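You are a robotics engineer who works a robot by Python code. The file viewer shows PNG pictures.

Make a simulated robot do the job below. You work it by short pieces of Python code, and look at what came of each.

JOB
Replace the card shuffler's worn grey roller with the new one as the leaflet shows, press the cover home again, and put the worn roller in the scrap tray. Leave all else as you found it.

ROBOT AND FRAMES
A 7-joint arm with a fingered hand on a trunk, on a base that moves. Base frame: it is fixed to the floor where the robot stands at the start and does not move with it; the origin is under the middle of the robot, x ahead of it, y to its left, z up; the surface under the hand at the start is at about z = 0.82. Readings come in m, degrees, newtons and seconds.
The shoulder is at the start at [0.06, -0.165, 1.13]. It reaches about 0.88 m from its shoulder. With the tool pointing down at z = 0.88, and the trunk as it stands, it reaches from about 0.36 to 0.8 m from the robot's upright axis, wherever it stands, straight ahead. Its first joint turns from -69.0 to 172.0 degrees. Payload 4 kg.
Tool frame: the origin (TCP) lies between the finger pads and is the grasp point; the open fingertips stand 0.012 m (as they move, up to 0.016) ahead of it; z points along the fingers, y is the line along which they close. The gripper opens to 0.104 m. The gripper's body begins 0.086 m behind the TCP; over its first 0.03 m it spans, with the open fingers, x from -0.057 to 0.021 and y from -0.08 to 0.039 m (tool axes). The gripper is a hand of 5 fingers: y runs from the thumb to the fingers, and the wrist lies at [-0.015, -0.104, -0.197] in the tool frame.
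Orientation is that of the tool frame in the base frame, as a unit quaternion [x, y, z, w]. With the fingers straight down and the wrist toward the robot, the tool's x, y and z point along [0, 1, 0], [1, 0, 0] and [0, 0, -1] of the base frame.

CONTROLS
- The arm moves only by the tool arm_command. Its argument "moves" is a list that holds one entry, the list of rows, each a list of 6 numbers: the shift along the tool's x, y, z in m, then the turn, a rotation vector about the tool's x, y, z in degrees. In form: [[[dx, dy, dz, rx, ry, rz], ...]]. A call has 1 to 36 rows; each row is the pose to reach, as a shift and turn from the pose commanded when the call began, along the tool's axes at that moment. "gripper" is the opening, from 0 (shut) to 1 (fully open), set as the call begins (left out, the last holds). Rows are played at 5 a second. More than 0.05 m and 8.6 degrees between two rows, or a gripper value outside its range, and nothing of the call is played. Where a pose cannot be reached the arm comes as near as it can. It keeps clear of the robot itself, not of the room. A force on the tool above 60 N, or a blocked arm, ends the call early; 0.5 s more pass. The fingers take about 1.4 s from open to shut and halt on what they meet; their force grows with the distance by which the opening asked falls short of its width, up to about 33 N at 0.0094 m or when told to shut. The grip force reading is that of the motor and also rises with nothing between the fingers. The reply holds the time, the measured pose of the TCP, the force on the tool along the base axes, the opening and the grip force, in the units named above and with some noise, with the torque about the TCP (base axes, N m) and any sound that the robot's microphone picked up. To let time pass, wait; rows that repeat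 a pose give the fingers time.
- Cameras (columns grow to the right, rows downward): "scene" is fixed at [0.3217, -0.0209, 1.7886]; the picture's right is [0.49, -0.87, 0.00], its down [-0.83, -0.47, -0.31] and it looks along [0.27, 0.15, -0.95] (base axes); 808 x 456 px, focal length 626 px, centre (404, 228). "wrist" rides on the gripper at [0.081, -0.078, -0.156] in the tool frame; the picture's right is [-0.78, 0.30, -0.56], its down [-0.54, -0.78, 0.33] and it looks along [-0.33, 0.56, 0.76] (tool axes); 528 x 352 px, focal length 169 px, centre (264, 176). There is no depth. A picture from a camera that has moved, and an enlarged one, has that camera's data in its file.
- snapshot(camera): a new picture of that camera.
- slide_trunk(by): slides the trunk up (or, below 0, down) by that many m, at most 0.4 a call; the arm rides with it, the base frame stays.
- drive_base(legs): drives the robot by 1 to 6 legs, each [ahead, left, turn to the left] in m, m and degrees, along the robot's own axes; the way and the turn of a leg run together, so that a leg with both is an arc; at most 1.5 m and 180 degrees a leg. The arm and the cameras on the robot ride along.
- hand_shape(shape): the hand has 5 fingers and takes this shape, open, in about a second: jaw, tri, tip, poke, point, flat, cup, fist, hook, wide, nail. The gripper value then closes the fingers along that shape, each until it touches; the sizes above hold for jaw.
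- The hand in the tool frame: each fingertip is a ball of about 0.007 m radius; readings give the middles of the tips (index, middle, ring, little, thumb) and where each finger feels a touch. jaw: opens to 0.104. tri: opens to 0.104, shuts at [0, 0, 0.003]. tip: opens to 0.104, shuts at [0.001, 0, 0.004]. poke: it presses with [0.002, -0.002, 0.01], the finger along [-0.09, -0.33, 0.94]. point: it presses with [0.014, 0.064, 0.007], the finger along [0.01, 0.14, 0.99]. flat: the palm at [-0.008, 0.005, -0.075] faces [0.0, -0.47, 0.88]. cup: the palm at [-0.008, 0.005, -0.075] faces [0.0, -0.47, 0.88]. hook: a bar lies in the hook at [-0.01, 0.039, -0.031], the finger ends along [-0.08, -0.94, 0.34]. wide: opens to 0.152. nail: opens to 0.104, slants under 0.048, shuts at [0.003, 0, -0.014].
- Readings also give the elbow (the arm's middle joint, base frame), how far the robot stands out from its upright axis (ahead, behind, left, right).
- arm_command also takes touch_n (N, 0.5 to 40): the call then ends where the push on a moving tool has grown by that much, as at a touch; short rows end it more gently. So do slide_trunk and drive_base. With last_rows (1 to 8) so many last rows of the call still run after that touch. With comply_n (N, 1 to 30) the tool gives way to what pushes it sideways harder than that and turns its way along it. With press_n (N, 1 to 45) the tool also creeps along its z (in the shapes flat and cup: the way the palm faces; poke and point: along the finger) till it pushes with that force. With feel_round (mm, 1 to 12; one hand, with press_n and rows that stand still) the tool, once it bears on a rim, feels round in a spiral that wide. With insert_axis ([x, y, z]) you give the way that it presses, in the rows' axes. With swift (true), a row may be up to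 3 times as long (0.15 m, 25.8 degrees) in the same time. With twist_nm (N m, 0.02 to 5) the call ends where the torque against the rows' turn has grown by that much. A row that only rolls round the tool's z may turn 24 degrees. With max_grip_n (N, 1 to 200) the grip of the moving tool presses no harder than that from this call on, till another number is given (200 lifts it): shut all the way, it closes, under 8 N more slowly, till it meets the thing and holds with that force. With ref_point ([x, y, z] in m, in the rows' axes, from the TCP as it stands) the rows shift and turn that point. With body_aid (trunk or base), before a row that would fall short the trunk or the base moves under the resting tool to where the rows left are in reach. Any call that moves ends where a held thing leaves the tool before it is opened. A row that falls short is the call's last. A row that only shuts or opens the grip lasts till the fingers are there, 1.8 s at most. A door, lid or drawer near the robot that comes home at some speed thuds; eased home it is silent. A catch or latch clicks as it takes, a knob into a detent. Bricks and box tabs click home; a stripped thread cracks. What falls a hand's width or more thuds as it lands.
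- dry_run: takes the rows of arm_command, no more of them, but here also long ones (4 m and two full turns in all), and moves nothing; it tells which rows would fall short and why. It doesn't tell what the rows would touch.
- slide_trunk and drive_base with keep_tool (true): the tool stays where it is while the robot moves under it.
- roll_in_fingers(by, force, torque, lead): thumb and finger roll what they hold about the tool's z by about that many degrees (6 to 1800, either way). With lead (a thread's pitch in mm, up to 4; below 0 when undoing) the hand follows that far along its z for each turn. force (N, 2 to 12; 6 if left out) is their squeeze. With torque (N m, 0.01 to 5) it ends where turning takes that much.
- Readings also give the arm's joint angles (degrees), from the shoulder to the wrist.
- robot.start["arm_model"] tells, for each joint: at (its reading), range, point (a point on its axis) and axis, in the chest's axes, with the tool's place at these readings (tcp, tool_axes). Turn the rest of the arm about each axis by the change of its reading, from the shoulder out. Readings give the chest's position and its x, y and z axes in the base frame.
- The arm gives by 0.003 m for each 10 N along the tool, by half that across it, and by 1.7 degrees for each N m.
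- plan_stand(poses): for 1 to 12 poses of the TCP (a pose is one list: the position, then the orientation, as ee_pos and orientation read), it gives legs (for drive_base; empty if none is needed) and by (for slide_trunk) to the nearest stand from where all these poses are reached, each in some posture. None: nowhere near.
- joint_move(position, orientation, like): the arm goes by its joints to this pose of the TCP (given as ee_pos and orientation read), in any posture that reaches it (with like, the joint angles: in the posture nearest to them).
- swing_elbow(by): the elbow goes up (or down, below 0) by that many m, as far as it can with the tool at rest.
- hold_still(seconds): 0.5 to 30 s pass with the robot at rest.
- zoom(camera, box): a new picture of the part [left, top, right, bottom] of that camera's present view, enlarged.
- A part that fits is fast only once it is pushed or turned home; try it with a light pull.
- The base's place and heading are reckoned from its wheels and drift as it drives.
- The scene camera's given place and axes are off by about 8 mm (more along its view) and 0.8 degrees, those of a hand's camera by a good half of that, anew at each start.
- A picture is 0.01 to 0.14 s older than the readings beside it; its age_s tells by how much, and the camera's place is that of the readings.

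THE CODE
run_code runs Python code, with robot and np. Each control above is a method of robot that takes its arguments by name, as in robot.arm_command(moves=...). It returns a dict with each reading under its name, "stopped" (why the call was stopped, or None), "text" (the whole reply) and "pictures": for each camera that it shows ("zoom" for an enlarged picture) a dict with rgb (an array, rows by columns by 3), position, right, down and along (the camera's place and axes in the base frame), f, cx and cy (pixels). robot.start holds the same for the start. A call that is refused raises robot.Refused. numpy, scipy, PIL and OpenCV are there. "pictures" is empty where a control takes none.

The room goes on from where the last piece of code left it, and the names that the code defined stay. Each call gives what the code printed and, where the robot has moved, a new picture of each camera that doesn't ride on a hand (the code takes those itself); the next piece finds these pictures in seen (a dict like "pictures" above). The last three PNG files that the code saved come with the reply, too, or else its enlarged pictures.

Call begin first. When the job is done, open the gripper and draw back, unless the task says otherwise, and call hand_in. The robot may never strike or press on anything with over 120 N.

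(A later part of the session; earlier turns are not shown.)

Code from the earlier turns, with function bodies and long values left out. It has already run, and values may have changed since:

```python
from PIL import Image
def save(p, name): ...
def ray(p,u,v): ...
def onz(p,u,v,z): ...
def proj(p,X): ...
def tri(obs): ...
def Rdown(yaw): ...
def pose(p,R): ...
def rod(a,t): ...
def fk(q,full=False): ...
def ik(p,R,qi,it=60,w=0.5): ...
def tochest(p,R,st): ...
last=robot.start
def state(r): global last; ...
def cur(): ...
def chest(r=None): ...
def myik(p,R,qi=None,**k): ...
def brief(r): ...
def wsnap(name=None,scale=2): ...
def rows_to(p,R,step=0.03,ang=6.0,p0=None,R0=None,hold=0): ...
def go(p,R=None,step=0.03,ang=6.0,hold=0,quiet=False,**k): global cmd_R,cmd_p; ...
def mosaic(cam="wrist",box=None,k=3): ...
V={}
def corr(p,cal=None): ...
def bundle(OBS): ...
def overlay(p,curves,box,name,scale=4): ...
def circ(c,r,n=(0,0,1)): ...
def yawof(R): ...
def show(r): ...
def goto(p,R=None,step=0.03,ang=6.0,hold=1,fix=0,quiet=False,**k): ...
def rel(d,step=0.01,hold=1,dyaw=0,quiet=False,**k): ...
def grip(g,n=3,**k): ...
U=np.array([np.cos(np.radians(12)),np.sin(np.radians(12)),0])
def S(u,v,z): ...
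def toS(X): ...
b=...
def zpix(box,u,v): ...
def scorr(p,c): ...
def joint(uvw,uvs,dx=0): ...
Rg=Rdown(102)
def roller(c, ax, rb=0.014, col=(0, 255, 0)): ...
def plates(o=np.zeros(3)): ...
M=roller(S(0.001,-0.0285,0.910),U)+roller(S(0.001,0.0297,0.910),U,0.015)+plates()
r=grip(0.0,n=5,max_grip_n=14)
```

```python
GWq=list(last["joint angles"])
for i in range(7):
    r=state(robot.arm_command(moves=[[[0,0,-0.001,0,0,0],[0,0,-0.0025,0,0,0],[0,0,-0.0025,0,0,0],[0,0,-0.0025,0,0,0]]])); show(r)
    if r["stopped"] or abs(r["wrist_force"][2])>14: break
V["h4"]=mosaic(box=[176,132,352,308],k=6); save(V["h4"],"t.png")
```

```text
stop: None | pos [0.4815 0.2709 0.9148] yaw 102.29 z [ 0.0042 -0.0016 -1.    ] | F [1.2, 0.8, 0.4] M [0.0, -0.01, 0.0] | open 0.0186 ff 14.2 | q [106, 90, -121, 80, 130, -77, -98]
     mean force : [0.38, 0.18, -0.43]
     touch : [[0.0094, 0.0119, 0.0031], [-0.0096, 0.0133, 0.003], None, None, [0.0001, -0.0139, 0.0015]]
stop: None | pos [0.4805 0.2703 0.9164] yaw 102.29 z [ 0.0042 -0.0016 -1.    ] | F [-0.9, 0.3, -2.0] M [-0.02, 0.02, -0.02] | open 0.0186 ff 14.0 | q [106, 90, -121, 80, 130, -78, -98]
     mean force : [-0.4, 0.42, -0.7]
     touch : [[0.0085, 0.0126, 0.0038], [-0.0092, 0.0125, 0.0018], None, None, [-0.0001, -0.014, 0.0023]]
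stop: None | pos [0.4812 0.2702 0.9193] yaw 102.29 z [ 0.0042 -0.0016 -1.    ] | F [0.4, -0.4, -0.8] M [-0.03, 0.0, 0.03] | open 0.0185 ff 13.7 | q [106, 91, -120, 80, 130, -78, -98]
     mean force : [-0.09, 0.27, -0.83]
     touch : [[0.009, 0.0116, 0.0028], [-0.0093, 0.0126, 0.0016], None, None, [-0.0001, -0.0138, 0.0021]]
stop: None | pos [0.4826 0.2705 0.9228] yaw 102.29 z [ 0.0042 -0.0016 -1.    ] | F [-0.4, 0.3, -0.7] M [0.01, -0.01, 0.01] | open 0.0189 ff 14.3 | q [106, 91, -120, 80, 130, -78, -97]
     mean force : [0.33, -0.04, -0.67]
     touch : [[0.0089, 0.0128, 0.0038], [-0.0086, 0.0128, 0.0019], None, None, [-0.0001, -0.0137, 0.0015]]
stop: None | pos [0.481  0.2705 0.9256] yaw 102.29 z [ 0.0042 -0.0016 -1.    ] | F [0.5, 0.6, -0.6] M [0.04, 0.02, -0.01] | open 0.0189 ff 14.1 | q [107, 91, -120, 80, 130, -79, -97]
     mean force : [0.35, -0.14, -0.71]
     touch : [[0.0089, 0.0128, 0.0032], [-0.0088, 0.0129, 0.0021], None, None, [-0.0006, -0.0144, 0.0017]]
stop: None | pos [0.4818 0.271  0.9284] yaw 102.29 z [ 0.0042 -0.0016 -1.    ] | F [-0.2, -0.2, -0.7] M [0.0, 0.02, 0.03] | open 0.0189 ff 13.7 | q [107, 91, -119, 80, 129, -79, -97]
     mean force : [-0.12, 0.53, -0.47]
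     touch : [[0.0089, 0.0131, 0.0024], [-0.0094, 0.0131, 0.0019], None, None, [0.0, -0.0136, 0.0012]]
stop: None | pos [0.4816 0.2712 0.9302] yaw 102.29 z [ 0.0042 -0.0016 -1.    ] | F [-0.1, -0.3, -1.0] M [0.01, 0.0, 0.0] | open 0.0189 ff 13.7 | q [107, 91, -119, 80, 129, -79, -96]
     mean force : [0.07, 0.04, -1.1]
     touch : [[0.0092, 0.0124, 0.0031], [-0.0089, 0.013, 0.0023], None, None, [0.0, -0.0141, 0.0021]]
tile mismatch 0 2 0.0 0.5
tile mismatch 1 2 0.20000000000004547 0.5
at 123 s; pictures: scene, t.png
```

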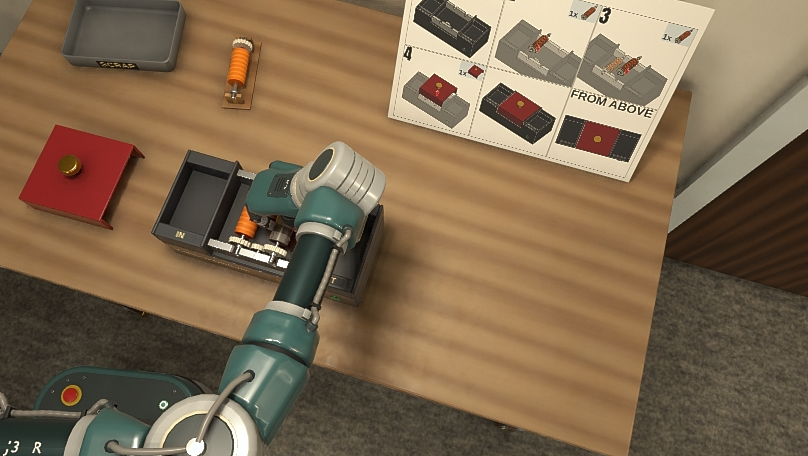

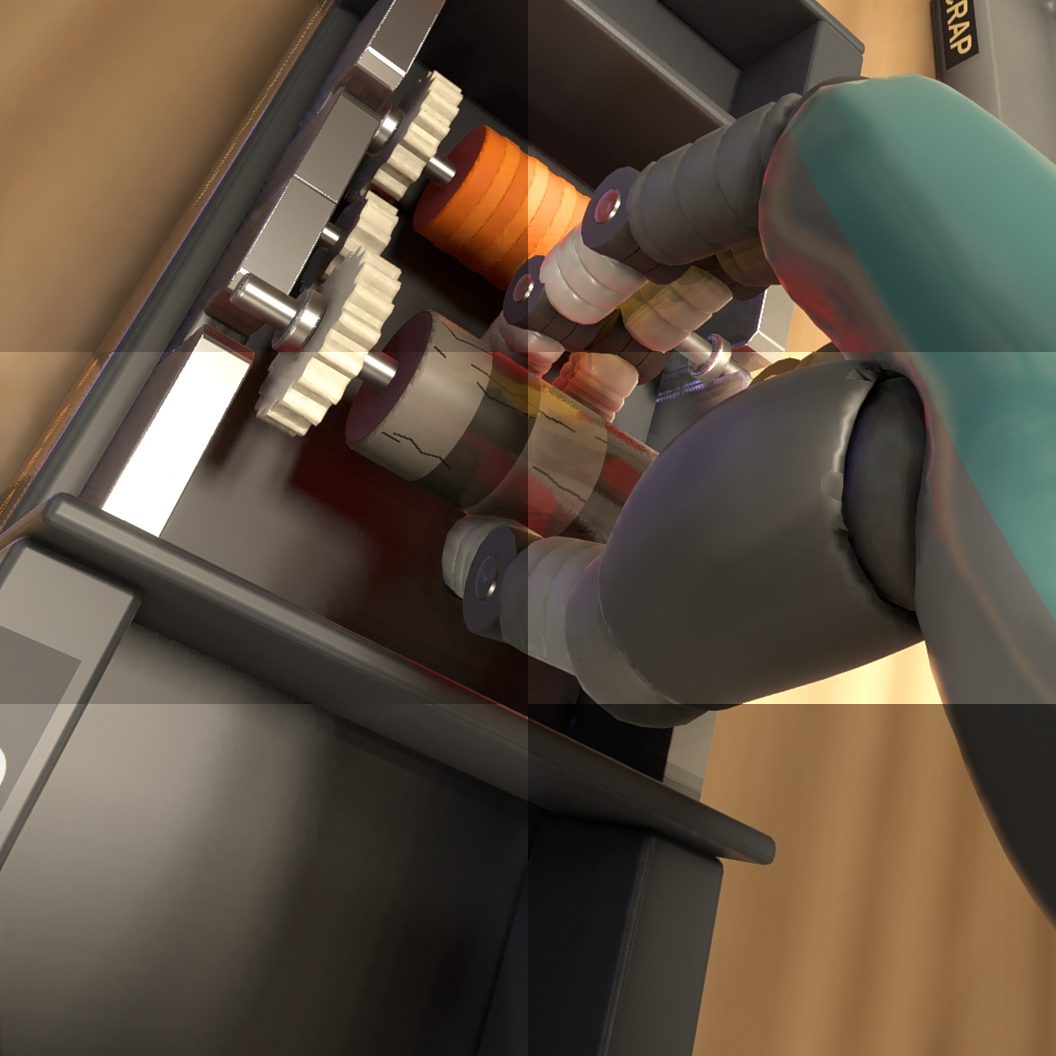

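```python
p,R=cur()
r=goto([p[0],p[1],1.0],Rg,step=0.012,touch_n=6)
V["h5"]=mosaic(box=[176,132,352,308],k=6)
WP=np.array([0.66,0.36,0.84]); Rw=Rdown(20)
r=goto([WP[0],WP[1],1.0],Rw,step=0.02,ang=5)
r=goto([WP[0],WP[1],0.865],Rw,step=0.015,touch_n=5)
V["w1"]=mosaic(box=[132,88,396,352],k=4); save(V["w1"],"t.png")
r=goto([WP[0],WP[1],0.828],Rw,step=0.002,touch_n=2)
```

```text
stop: None | pos [0.4811 0.2723 1.001 ] yaw 101.71 z [ 0.0002 -0.002  -1.    ] | F [-0.3, 0.2, -0.4] M [0.02, -0.02, 0.0] | open 0.0196 ff 14.3 | q [111, 93, -110, 82, 126, -89, -88]
     touch : [[0.009, 0.0112, 0.0024], [-0.0089, 0.0128, 0.0021], None, None, [-0.0001, -0.0137, 0.0025]]
tile mismatch 0 2 0.0 0.5
tile mismatch 1 2 0.20000000000004547 0.5
stop: None | pos [0.6603 0.3589 0.9983] yaw 20.11 z [-0.0044  0.0007 -1.    ] | F [0.4, -0.7, -1.1] M [0.0, 0.0, 0.0] | open 0.0196 ff 14.5 | q [110, 75, -116, 82, 88, -47, 13]
     touch : [[0.0085, 0.0124, 0.0025], [-0.0086, 0.013, 0.0028], None, None, [-0.0006, -0.0135, 0.0011]]
stop: None | pos [0.6602 0.3612 0.8664] yaw 20.20 z [ 0.0016 -0.0011 -1.    ] | F [0.1, 0.4, -0.5] M [0.0, -0.02, -0.03] | open 0.0195 ff 14.1 | q [92, 70, -119, 77, 86, -27, 17]
     touch : [[0.0086, 0.0126, 0.0018], [-0.0088, 0.0129, 0.0017], None, None, [0.0, -0.0142, 0.0015]]
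stop: stopped in row 19: the force on the tool changed by as much as was asked; the commanded pose now lies on the row's line, as far along as the tool got | pos [0.6618 0.3601 0.8331] yaw 20.20 z [ 0.0016 -0.0011 -1.    ] | F [0.0, -0.7, -0.1] M [0.04, 0.02, 0.0] | open 0.0196 ff 14.2 | q [87, 68, -119, 74, 87, -23, 17]
     touch : [[0.0086, 0.0119, 0.0024], [-0.0092, 0.0135, 0.0024], None, None, [-0.0004, -0.0142, 0.0005]]
     stopped in row 19 : the force on the tool changed by as much as was asked; the commanded pose now lies on the row's line, as far along as the tool got
at 141 s; pictures: scene, t.png
```

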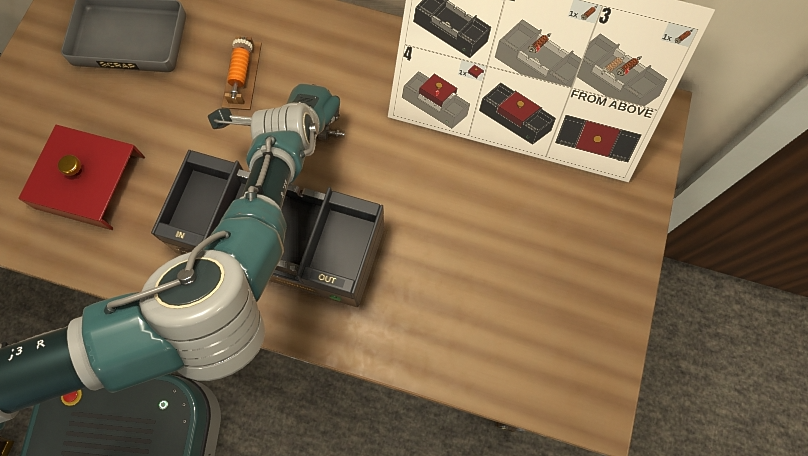

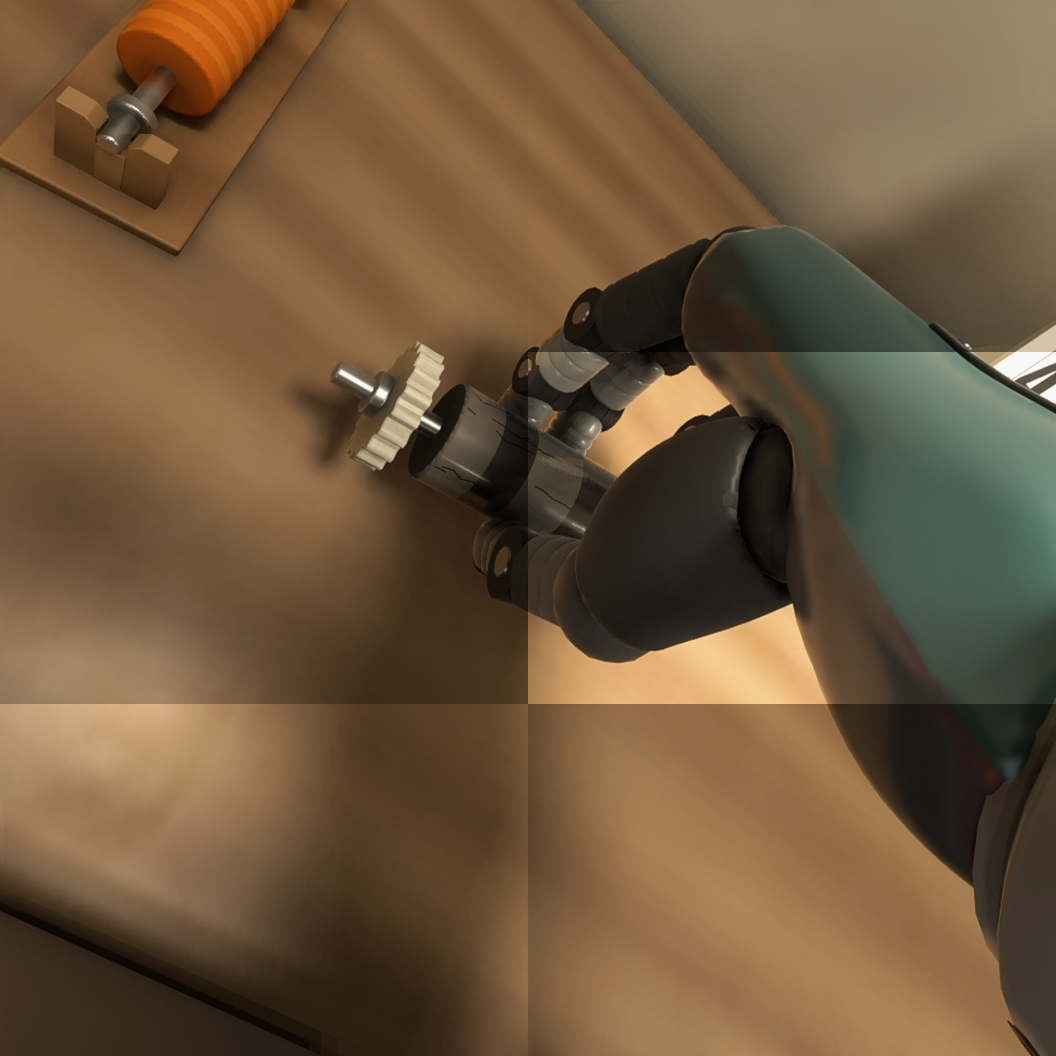

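```python
WPpose=cur()
r=grip(0.25,n=4); r=grip(0.31,n=4); r=grip(0.45,n=4)
a=mosaic(box=[176,132,352,249.4],k=3)
r=state(robot.hold_still(seconds=3))
b=robot.zoom(camera="wrist",box=[176,132,352,249.33])["pictures"]["zoom"]
Image.fromarray(np.hstack([a["rgb"][:352,:528],b["rgb"]])).save("t.png")
```

```text
stop: None | pos [0.6618 0.3601 0.8332] yaw 20.20 z [ 0.0016 -0.0011 -1.    ] | F [0.1, -0.4, 0.9] M [0.0, 0.0, 0.01] | open 0.0293 ff 0.1 | q [87, 68, -119, 74, 87, -23, 17]
     mean force : [-0.02, -0.01, 0.89]
     touch : [None, [-0.0131, 0.0178, 0.0122], None, None, None]
   tips [[0.0092, 0.0182, 0.0032], [-0.0093, 0.0197, 0.0039], [-0.0249, -0.0042, -0.0651], [-0.0375, -0.0051, -0.0707], [0.0011, -0.0221, 0.0018]]
stop: None | pos [0.6617 0.36   0.8333] yaw 20.20 z [ 0.0016 -0.0011 -1.    ] | F [-0.7, 0.4, 1.3] M [0.0, 0.07, 0.01] | open 0.0324 ff 0.1 | q [87, 68, -119, 74, 87, -23, 17]
     mean force : [0.12, 0.03, 0.76]
     touch : [None, None, None, None, [0.0039, -0.0267, 0.0118]]
   tips [[0.0082, 0.0236, 0.0046], [-0.01, 0.0218, 0.004], [-0.025, -0.006, -0.0564], [-0.0363, -0.0089, -0.0617], [-0.0003, -0.0242, 0.003]]
stop: None | pos [0.6619 0.36   0.8332] yaw 20.20 z [ 0.0016 -0.0011 -1.    ] | F [-0.3, 0.1, 1.0] M [-0.02, 0.0, 0.01] | open 0.0463 ff 0.0 | q [87, 68, -119, 74, 87, -23, 17]
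     mean force : [0.04, -0.09, 0.44]
     touch : [[0.0132, 0.0311, 0.0118], None, None, None, None]
   tips [[0.0085, 0.0301, 0.0045], [-0.0093, 0.0307, 0.0043], [-0.0249, -0.0071, -0.0552], [-0.0363, -0.0089, -0.0617], [0.0003, -0.0315, 0.0023]]
Traceback (most recent call last):
  File "code37", line 4, in <module>
    a=mosaic(box=[176,132,352,249.4],k=3)
  File "code11", line 12, in mosaic
    p=robot.zoom(camera=cam,box=b)["pictures"]["zoom"]
      ~~~~~~~~~~^^^^^^^^^^^^^^^^^^
Refused: 366.66666666666663 is not a number from 0 to 352
at 146 s; pictures: scene, 285_zoom.png
```

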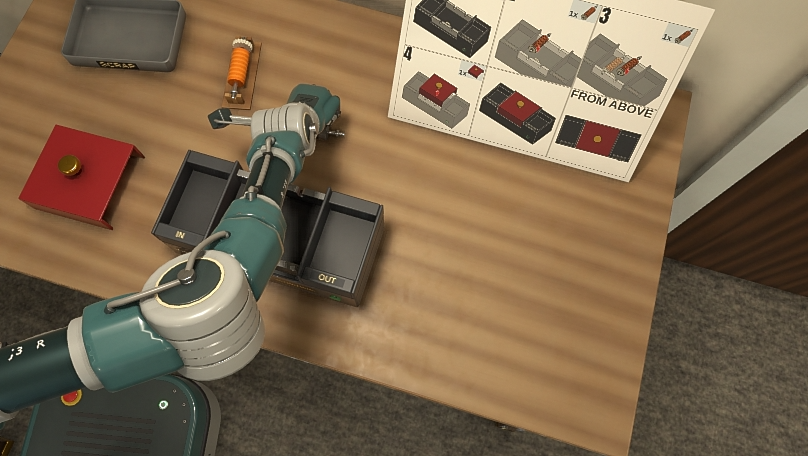

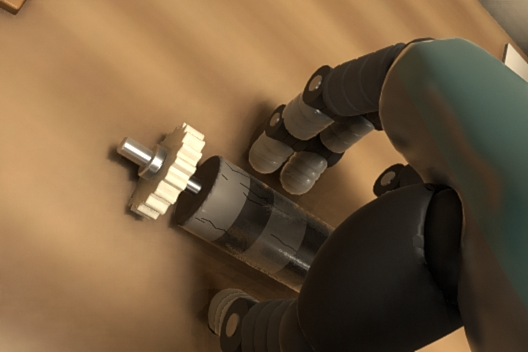

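```python
def wz(box=(176,132,352,249.33)): return robot.zoom(camera="wrist",box=list(box))["pictures"]["zoom"]
r=rel([0,0,0.004],hold=2)
a=wz(); r=state(robot.hold_still(seconds=3)); b=wz()
Image.fromarray(np.hstack([a["rgb"],b["rgb"]])).save("t.png")
r=goto([WP[0],WP[1],0.99],Rw,step=0.015)
NA=np.array([0.6456,0.4992,0.847]); NG=np.array([0.7494,0.5519,0.8475]); print(np.degrees(np.arctan2(*(NG-NA)[1::-1])),np.linalg.norm(NG-NA))
Rn=Rdown(-64)
r=goto([0.697,0.526,0.99],Rn,gripper=0.55)
r=goto([0.697,0.526,0.90],Rn,step=0.015,fix=1,hold=2)
V["n1"]=mosaic(box=[176,132,352,308],k=6)
axn=-Rn[:,0]
overlay(corr(V["n1"]),roller((NA+NG)/2,axn,.014),(0,0,1056,1056),"hc.png",scale=1)
```

```text
stop: None | pos [0.6613 0.3605 0.8364] yaw 20.20 z [ 0.0016 -0.0011 -1.    ] | F [-0.1, 0.7, -0.2] M [-0.03, 0.0, 0.02] | open 0.0463 ff 0.0 | q [88, 69, -119, 74, 86, -24, 17]
     mean force : [-0.31, 0.12, 0.49]
stop: None | pos [0.6577 0.361  0.9902] yaw 19.63 z [ 0.0016 -0.0012 -1.    ] | F [0.1, -0.7, 0.0] M [0.0, 0.02, 0.0] | open 0.0465 ff 0.0 | q [103, 76, -110, 83, 85, -47, 15]
26.91722978905053 0.1164129717857937
stop: None | pos [0.6973 0.5225 0.9897] yaw -63.99 z [-0.0019 -0.0005 -1.    ] | F [1.3, -0.3, 0.2] M [0.02, -0.01, -0.01] | open 0.0554 ff 0.1 | q [98, 30, -112, 52, 71, -92, 110]
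stop: None | pos [0.698  0.5246 0.9012] yaw -63.99 z [-0.0024  0.0015 -1.    ] | F [0.8, -0.7, -0.1] M [0.0, 0.01, 0.01] | open 0.0554 ff 0.1 | q [90, 28, -115, 48, 72, -84, 113]
     mean force : [-0.24, -0.17, 0.25]
tile mismatch 0 2 0.0 0.5
tile mismatch 1 2 0.20000000000004547 0.5
at 158 s; pictures: scene, t.png, hc.png
```

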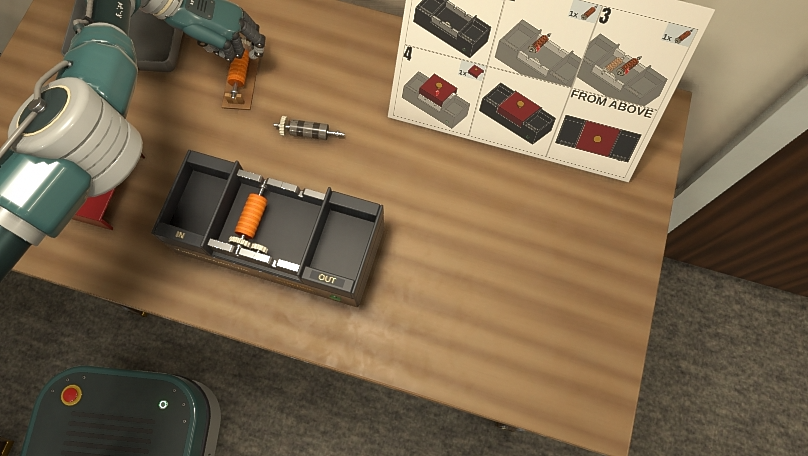

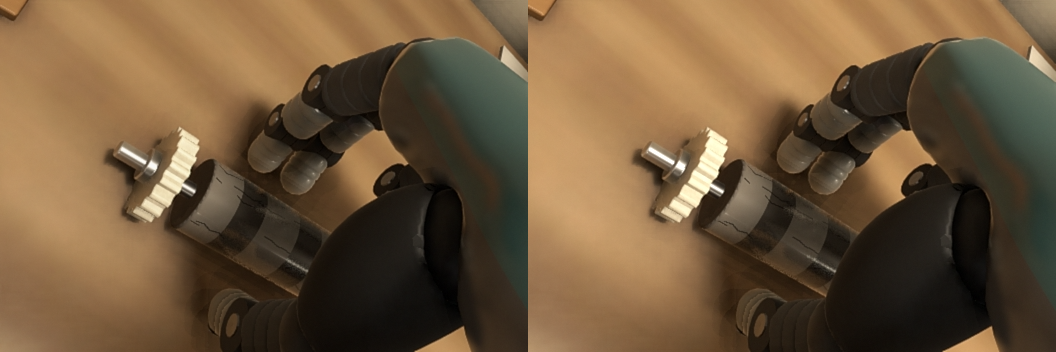

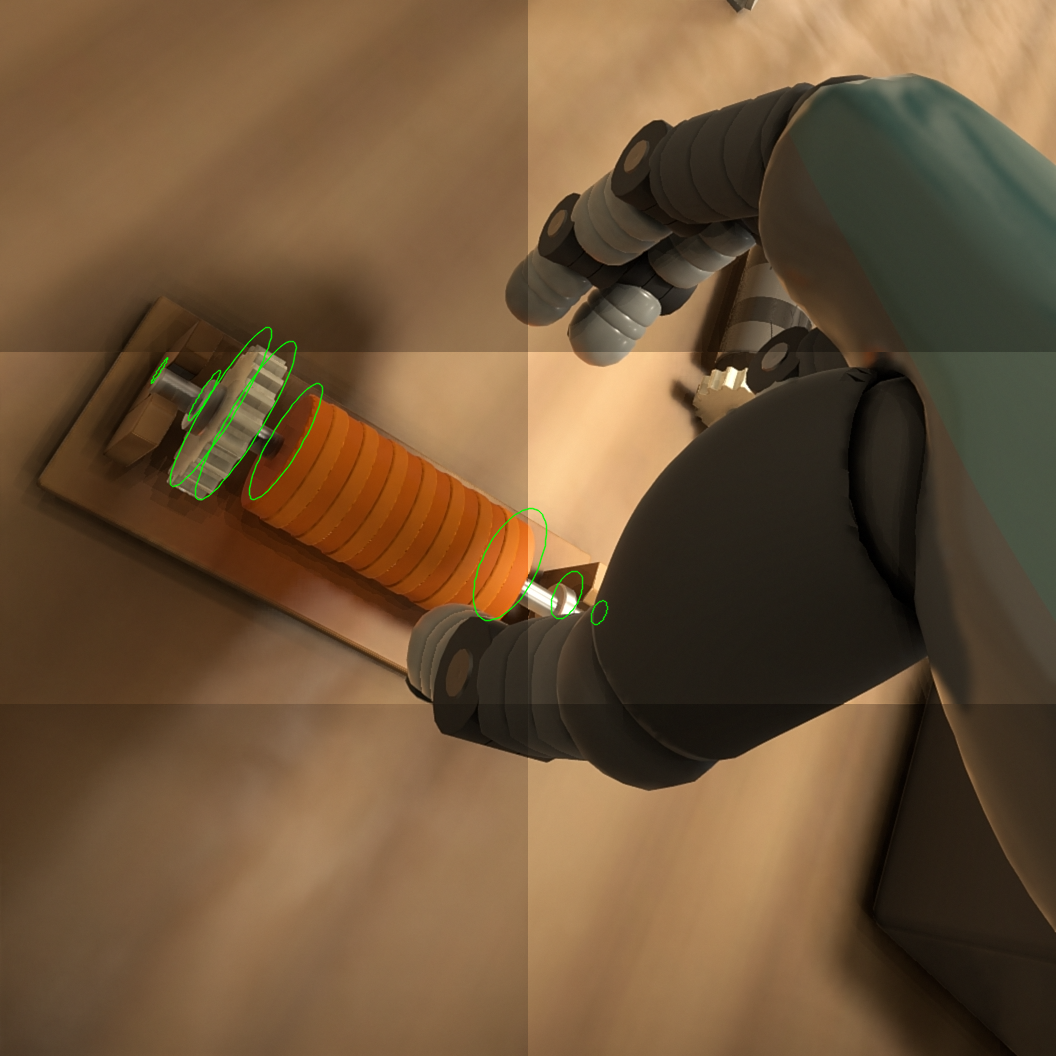

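```python
c0=np.array([0.697,0.526,0.90])
r=goto(c0-0.06*Rn[:,0]+0.0*Rn[:,1],Rn,step=0.02,hold=3)
V["n2"]=mosaic(box=[88,132,264,308],k=6)
r=goto(c0-0.03*Rn[:,0]-0.05*Rn[:,1],Rn,step=0.02,hold=3)
V["n3"]=mosaic(box=[132,110,308,286],k=6)
for n in ("n2","n3"): overlay(corr(V[n]),[],(0,0,1056,1056),n+".png",scale=1)
```

```text
stop: None | pos [0.6431 0.5008 0.9008] yaw -63.87 z [ 0.0019  0.0005 -1.    ] | F [0.7, 1.0, 0.5] M [0.01, -0.02, 0.03] | open 0.0554 ff 0.1 | q [94, 39, -116, 71, 68, -89, 124]
     mean force : [-0.75, 0.18, -0.22]
tile mismatch 1 0 0.3000000000001819 0.0
tile mismatch 0 1 0.40000000000009095 0.10000000000002274
tile mismatch 1 1 0.40000000000009095 0.10000000000002274
tile mismatch 0 2 0.0 0.5
tile mismatch 1 2 0.3000000000001819 0.5
stop: None | pos [0.6479 0.5567 0.9002] yaw -63.87 z [-0.0005  0.0019 -1.    ] | F [-0.4, -0.3, -0.7] M [0.01, 0.0, -0.01] | open 0.0554 ff 0.0 | q [94, 30, -116, 64, 73, -90, 124]
     mean force : [0.2, -0.11, 0.31]
tile mismatch 0 2 0.0 0.5999999999999659
tile mismatch 1 2 0.2999999999999545 0.5999999999999659
at 161 s; pictures: scene, n2.png, n3.png
```

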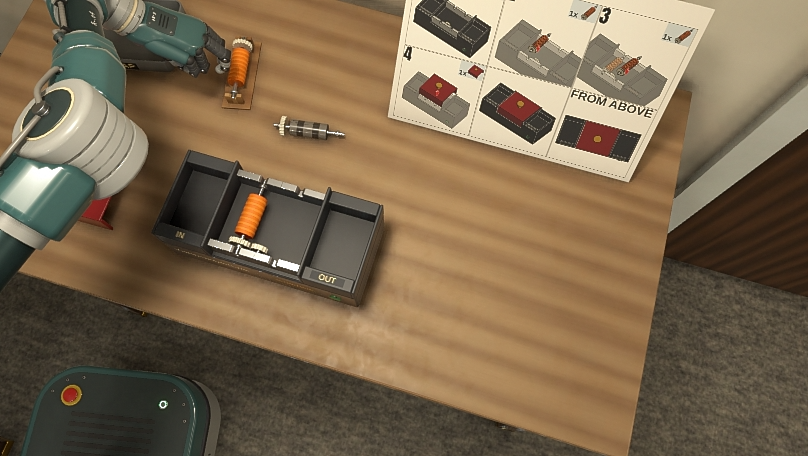

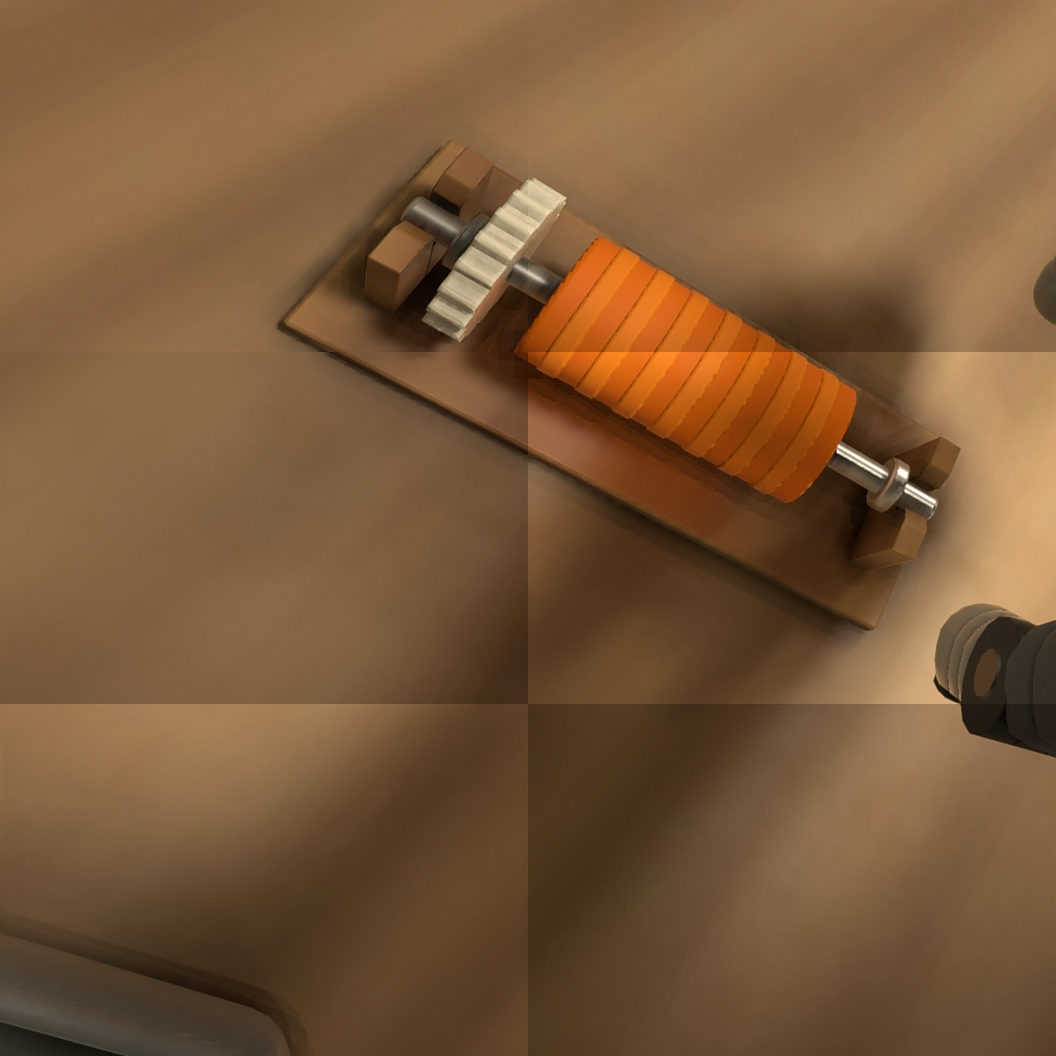

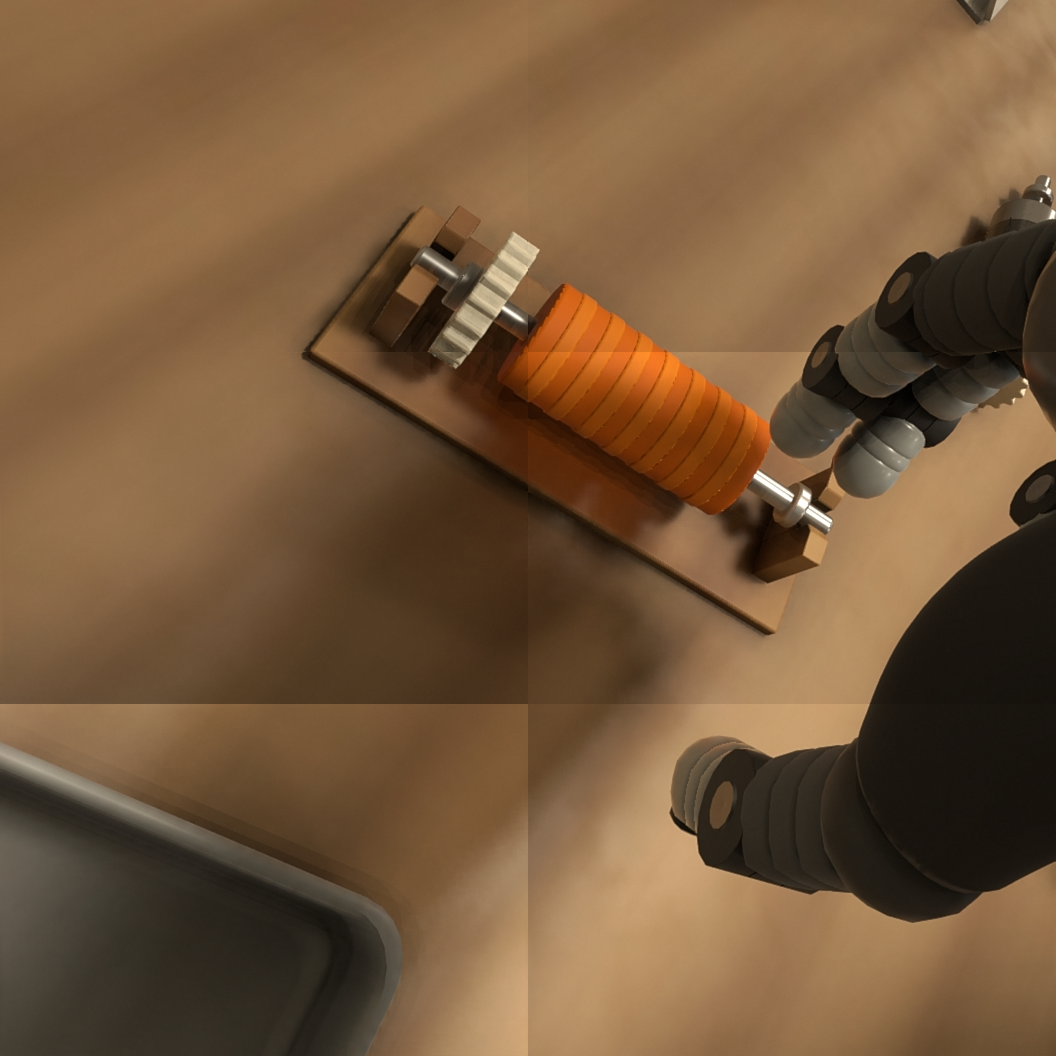

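```python
O4=dict(g=[("n1",161,377),("n2",410,208),("n3",419,256)],e=[("n2",930,508),("n3",826,525)],col=[("n1",565,601),("n2",889,485),("n3",792,505)],corner=[("n1",39,483),("n2",282,324),("n3",307,351)])
N={}
for k,o in O4.items():
    X,e=tri([(corr(V[n]),u,v) for n,u,v in o]); N[k]=X; print(k,X,np.round(e,1).tolist())
d=N["g"]-N["e"]; print(np.linalg.norm(d),np.degrees(np.arctan2(d[1],d[0])))
def roller(c,ax,rb=0.014,col=(0,255,0)):
    ax=np.array(ax); cs=[]
    for t,rr in ((-0.0605,.003),(-0.0505,.0058),(-0.0465,.0178),(-0.0405,.0178),(-0.0305,rb),(0.0305,rb),(0.0505,.0058),(0.0605,.003)):
        cs.append((circ(c+t*ax,rr,ax),col))
    return cs
NC=(N["g"]+N["e"])/2; axn=-d/np.linalg.norm(d); axn[2]=0
overlay(corr(V["n1"]),roller(NC,axn),(100,280,660,680),"a.png",scale=2)
overlay(corr(V["n2"]),roller(NC,axn),(380,150,960,560),"b.png",scale=2)
h=corr(V["h5"]); overlay(h,roller(h["tcp"]+h["R"]@[0,-0.0003,0.002],-h["R"][:,0],.0132),(200,220,700,620),"c.png",scale=2)
```

```text
g [0.7506 0.5521 0.8448] [[-2.0, 0.8], [2.8, 4.1], [-0.4, -4.2]]
e [0.6402 0.5    0.842 ] [[1.8, 2.7], [-1.6, -2.2]]
col [0.6504 0.5044 0.8427] [[-6.5, 3.8], [4.7, 1.5], [2.0, -4.7]]
corner [0.7472 0.5774 0.8228] [[-0.5, -1.4], [-0.4, 3.6], [0.6, -1.8]]
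0.12216204351688716 25.282807518651772
at 161 s; pictures: a.png, b.png, c.png
```

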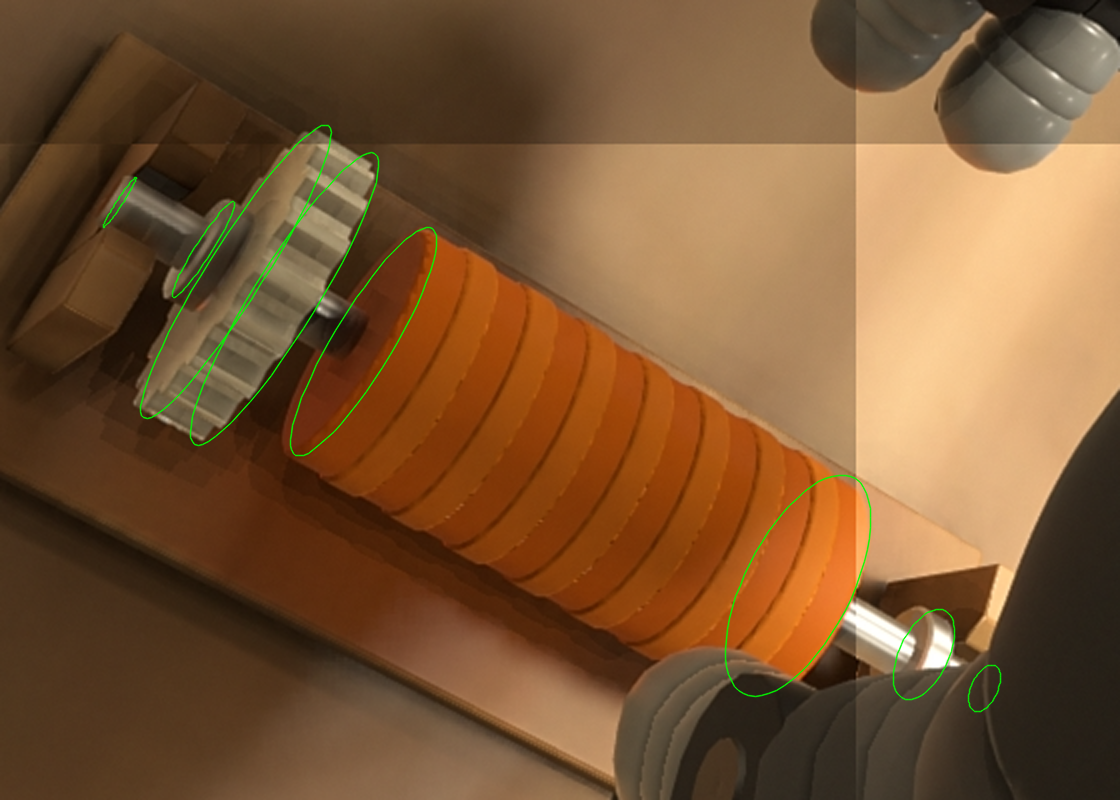

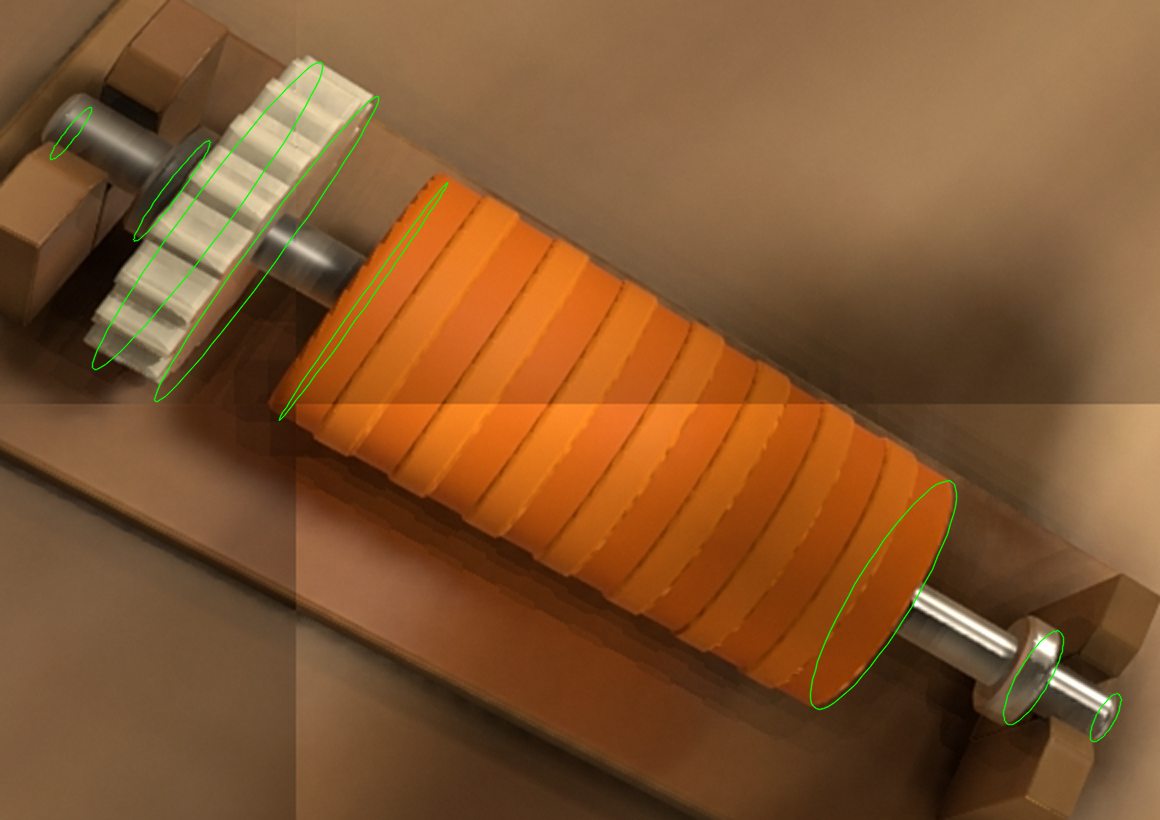

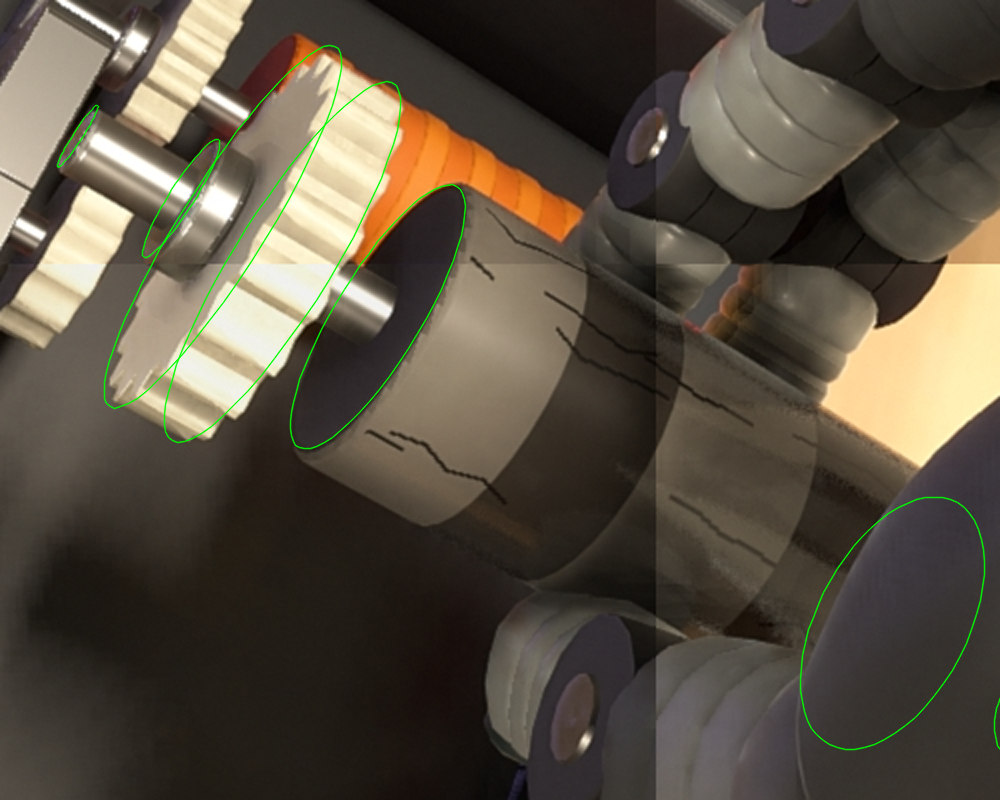

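```python
Rn=Rdown(-64.7)
r=goto(NC+[0,0,0.045],Rn,step=0.02,gripper=0.42,fix=1,hold=2)
r=goto(NC+[0,0,0.002],Rn,step=0.005,touch_n=3,hold=2,fix=2)
V["n4"]=mosaic(box=[176,132,352,249.33],k=6)
h=corr(V["n4"]); overlay(h,roller(h["tcp"]+h["R"]@[0,-0.0003,0.002],-h["R"][:,0],.014),(200,220,720,620),"c.png",scale=2)
bz=robot.zoom(camera="scene",box=[170,20,310,106])["pictures"]["zoom"]; save(bz,"z.png")
```

```text
stop: None | pos [0.6959 0.5261 0.8887] yaw -64.82 z [ 0.0048 -0.003  -1.    ] | F [0.2, -0.2, -0.1] M [0.02, 0.03, 0.01] | open 0.0423 ff 0.1 | q [90, 28, -115, 48, 72, -85, 115]
     mean force : [-0.29, -0.31, 0.06]
stop: None | pos [0.6973 0.5255 0.8476] yaw -64.93 z [ 0.0043 -0.0011 -1.    ] | F [1.2, -0.6, 0.3] M [-0.01, 0.0, -0.01] | open 0.0423 ff 0.0 | q [85, 26, -114, 44, 70, -81, 115]
     mean force : [0.65, 0.04, -0.28]
at 167 s; pictures: scene, c.png, z.png
```

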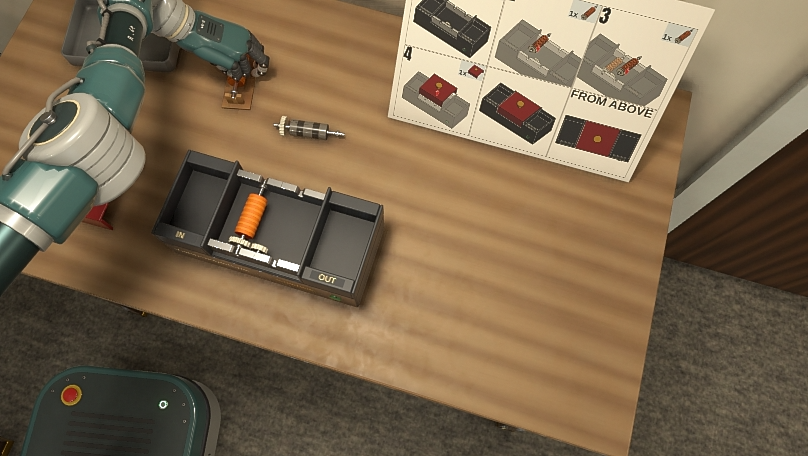

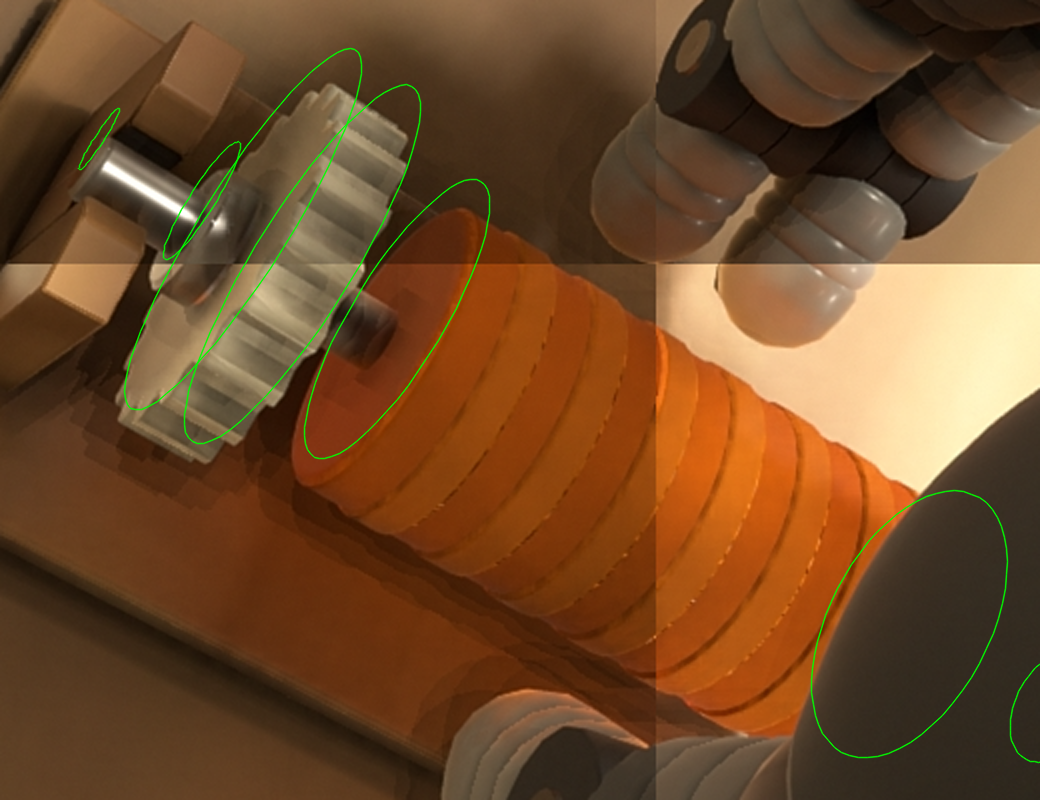

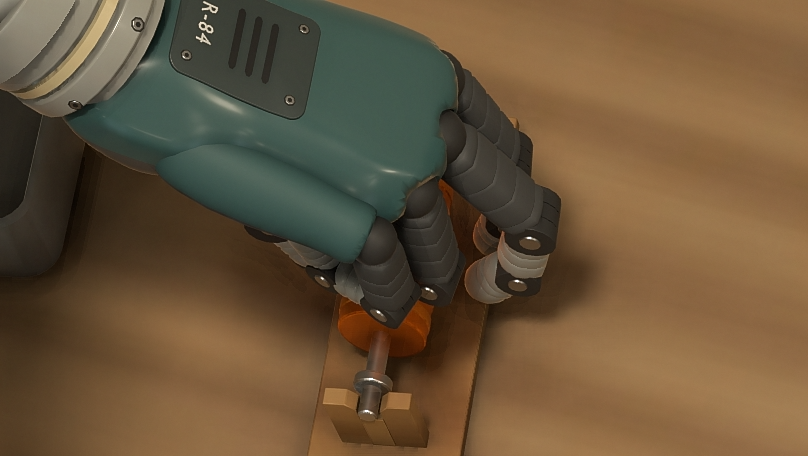

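```python
def chk(name="c.png",rb=.014,off=(0,-0.0003,0.002),extra=[]):
    V["x"]=mosaic(box=[176,132,352,249.33],k=6); h=corr(V["x"])
    overlay(h,roller(h["tcp"]+h["R"]@np.array(off),-h["R"][:,0],rb)+extra,(160,180,720,620),name,scale=2); return h
r=goto(NC+[0,0,0.002],Rn,hold=3)
h=chk()
print(h["R"].T@(NC-h["tcp"]))
```

```text
stop: None | pos [0.6957 0.5265 0.8443] yaw -64.46 z [-0.005  -0.0052 -1.    ] | F [0.5, 0.6, -0.7] M [0.02, 0.04, -0.01] | open 0.0423 ff 0.0 | q [85, 25, -116, 43, 72, -81, 114]
     mean force : [-0.09, 0.16, -0.12]
[-0.0004  0.0003  0.0009]
at 168 s; pictures: scene, c.png
```

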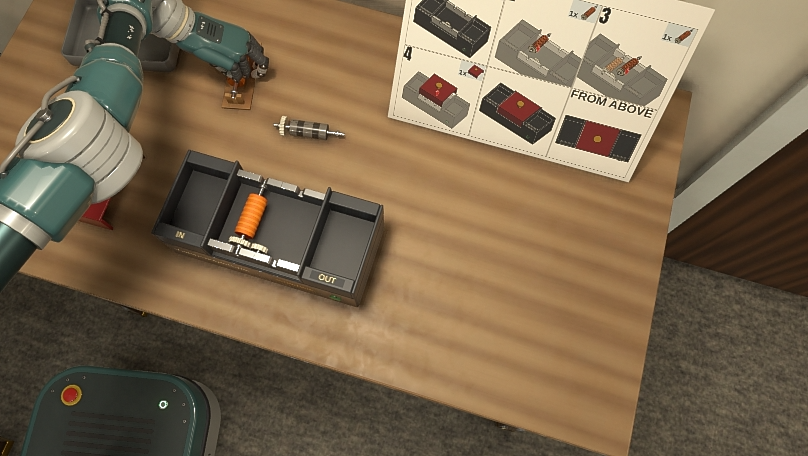

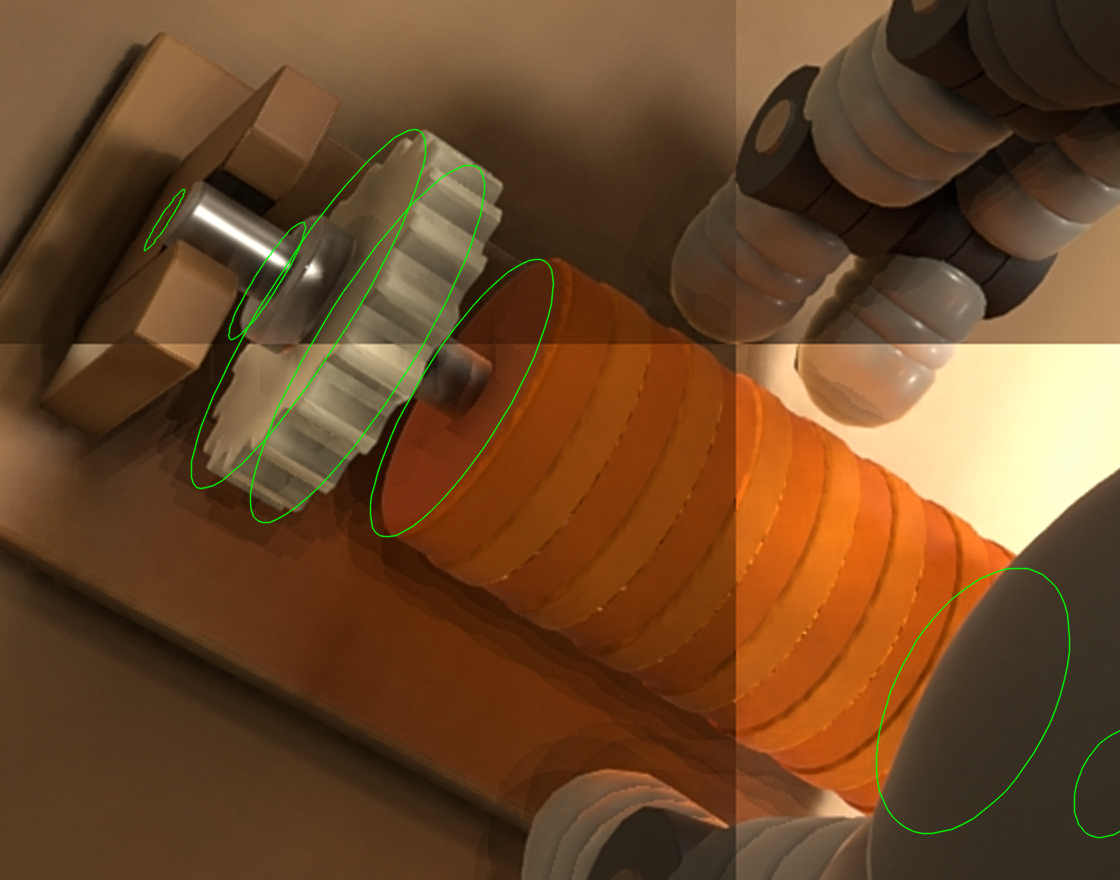

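```python
r=state(robot.arm_command(moves=[[[-0.0004,0,-0.0008,0,0,0]]*3],gripper=0.31)); show(r)
r=grip(0.0,n=6,max_grip_n=14)
r=rel([0,0,0.02],step=0.003,touch_n=5)
h=chk()
```

```text
stop: None | pos [0.6962 0.5244 0.8459] yaw -64.57 z [-0.005  -0.0052 -1.    ] | F [0.7, -1.1, -0.2] M [0.0, -0.01, 0.0] | open 0.0335 ff 0.1 | q [86, 25, -116, 44, 72, -81, 114]
     mean force : [-0.29, -0.27, -0.11]
stop: None | pos [0.6962 0.5245 0.8457] yaw -64.57 z [-0.005  -0.0052 -1.    ] | F [0.2, 0.2, 0.4] M [0.02, 0.01, 0.01] | open 0.0237 ff 13.9 | q [86, 25, -116, 44, 72, -81, 114]
     mean force : [-0.02, 0.07, -0.05]
     touch : [[0.0074, 0.0136, 0.0024], [-0.0088, 0.014, 0.0031], None, None, [-0.0001, -0.0142, 0.0025]]
   tips [[0.0078, 0.0185, 0.0043], [-0.0087, 0.0176, 0.0043], [-0.0248, -0.0049, -0.0651], [-0.0364, -0.0063, -0.0706], [0.0005, -0.0193, 0.0035]]
stop: None | pos [0.6957 0.5262 0.8655] yaw -64.57 z [-0.0054 -0.0033 -1.    ] | F [0.3, -0.2, -1.7] M [-0.01, 0.0, -0.02] | open 0.0234 ff 14.1 | q [88, 26, -116, 46, 72, -83, 114]
     touch : [[0.0075, 0.0142, 0.0028], [-0.0088, 0.0142, 0.0032], None, None, [-0.0002, -0.0145, 0.0027]]
at 173 s; pictures: scene, c.png
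```

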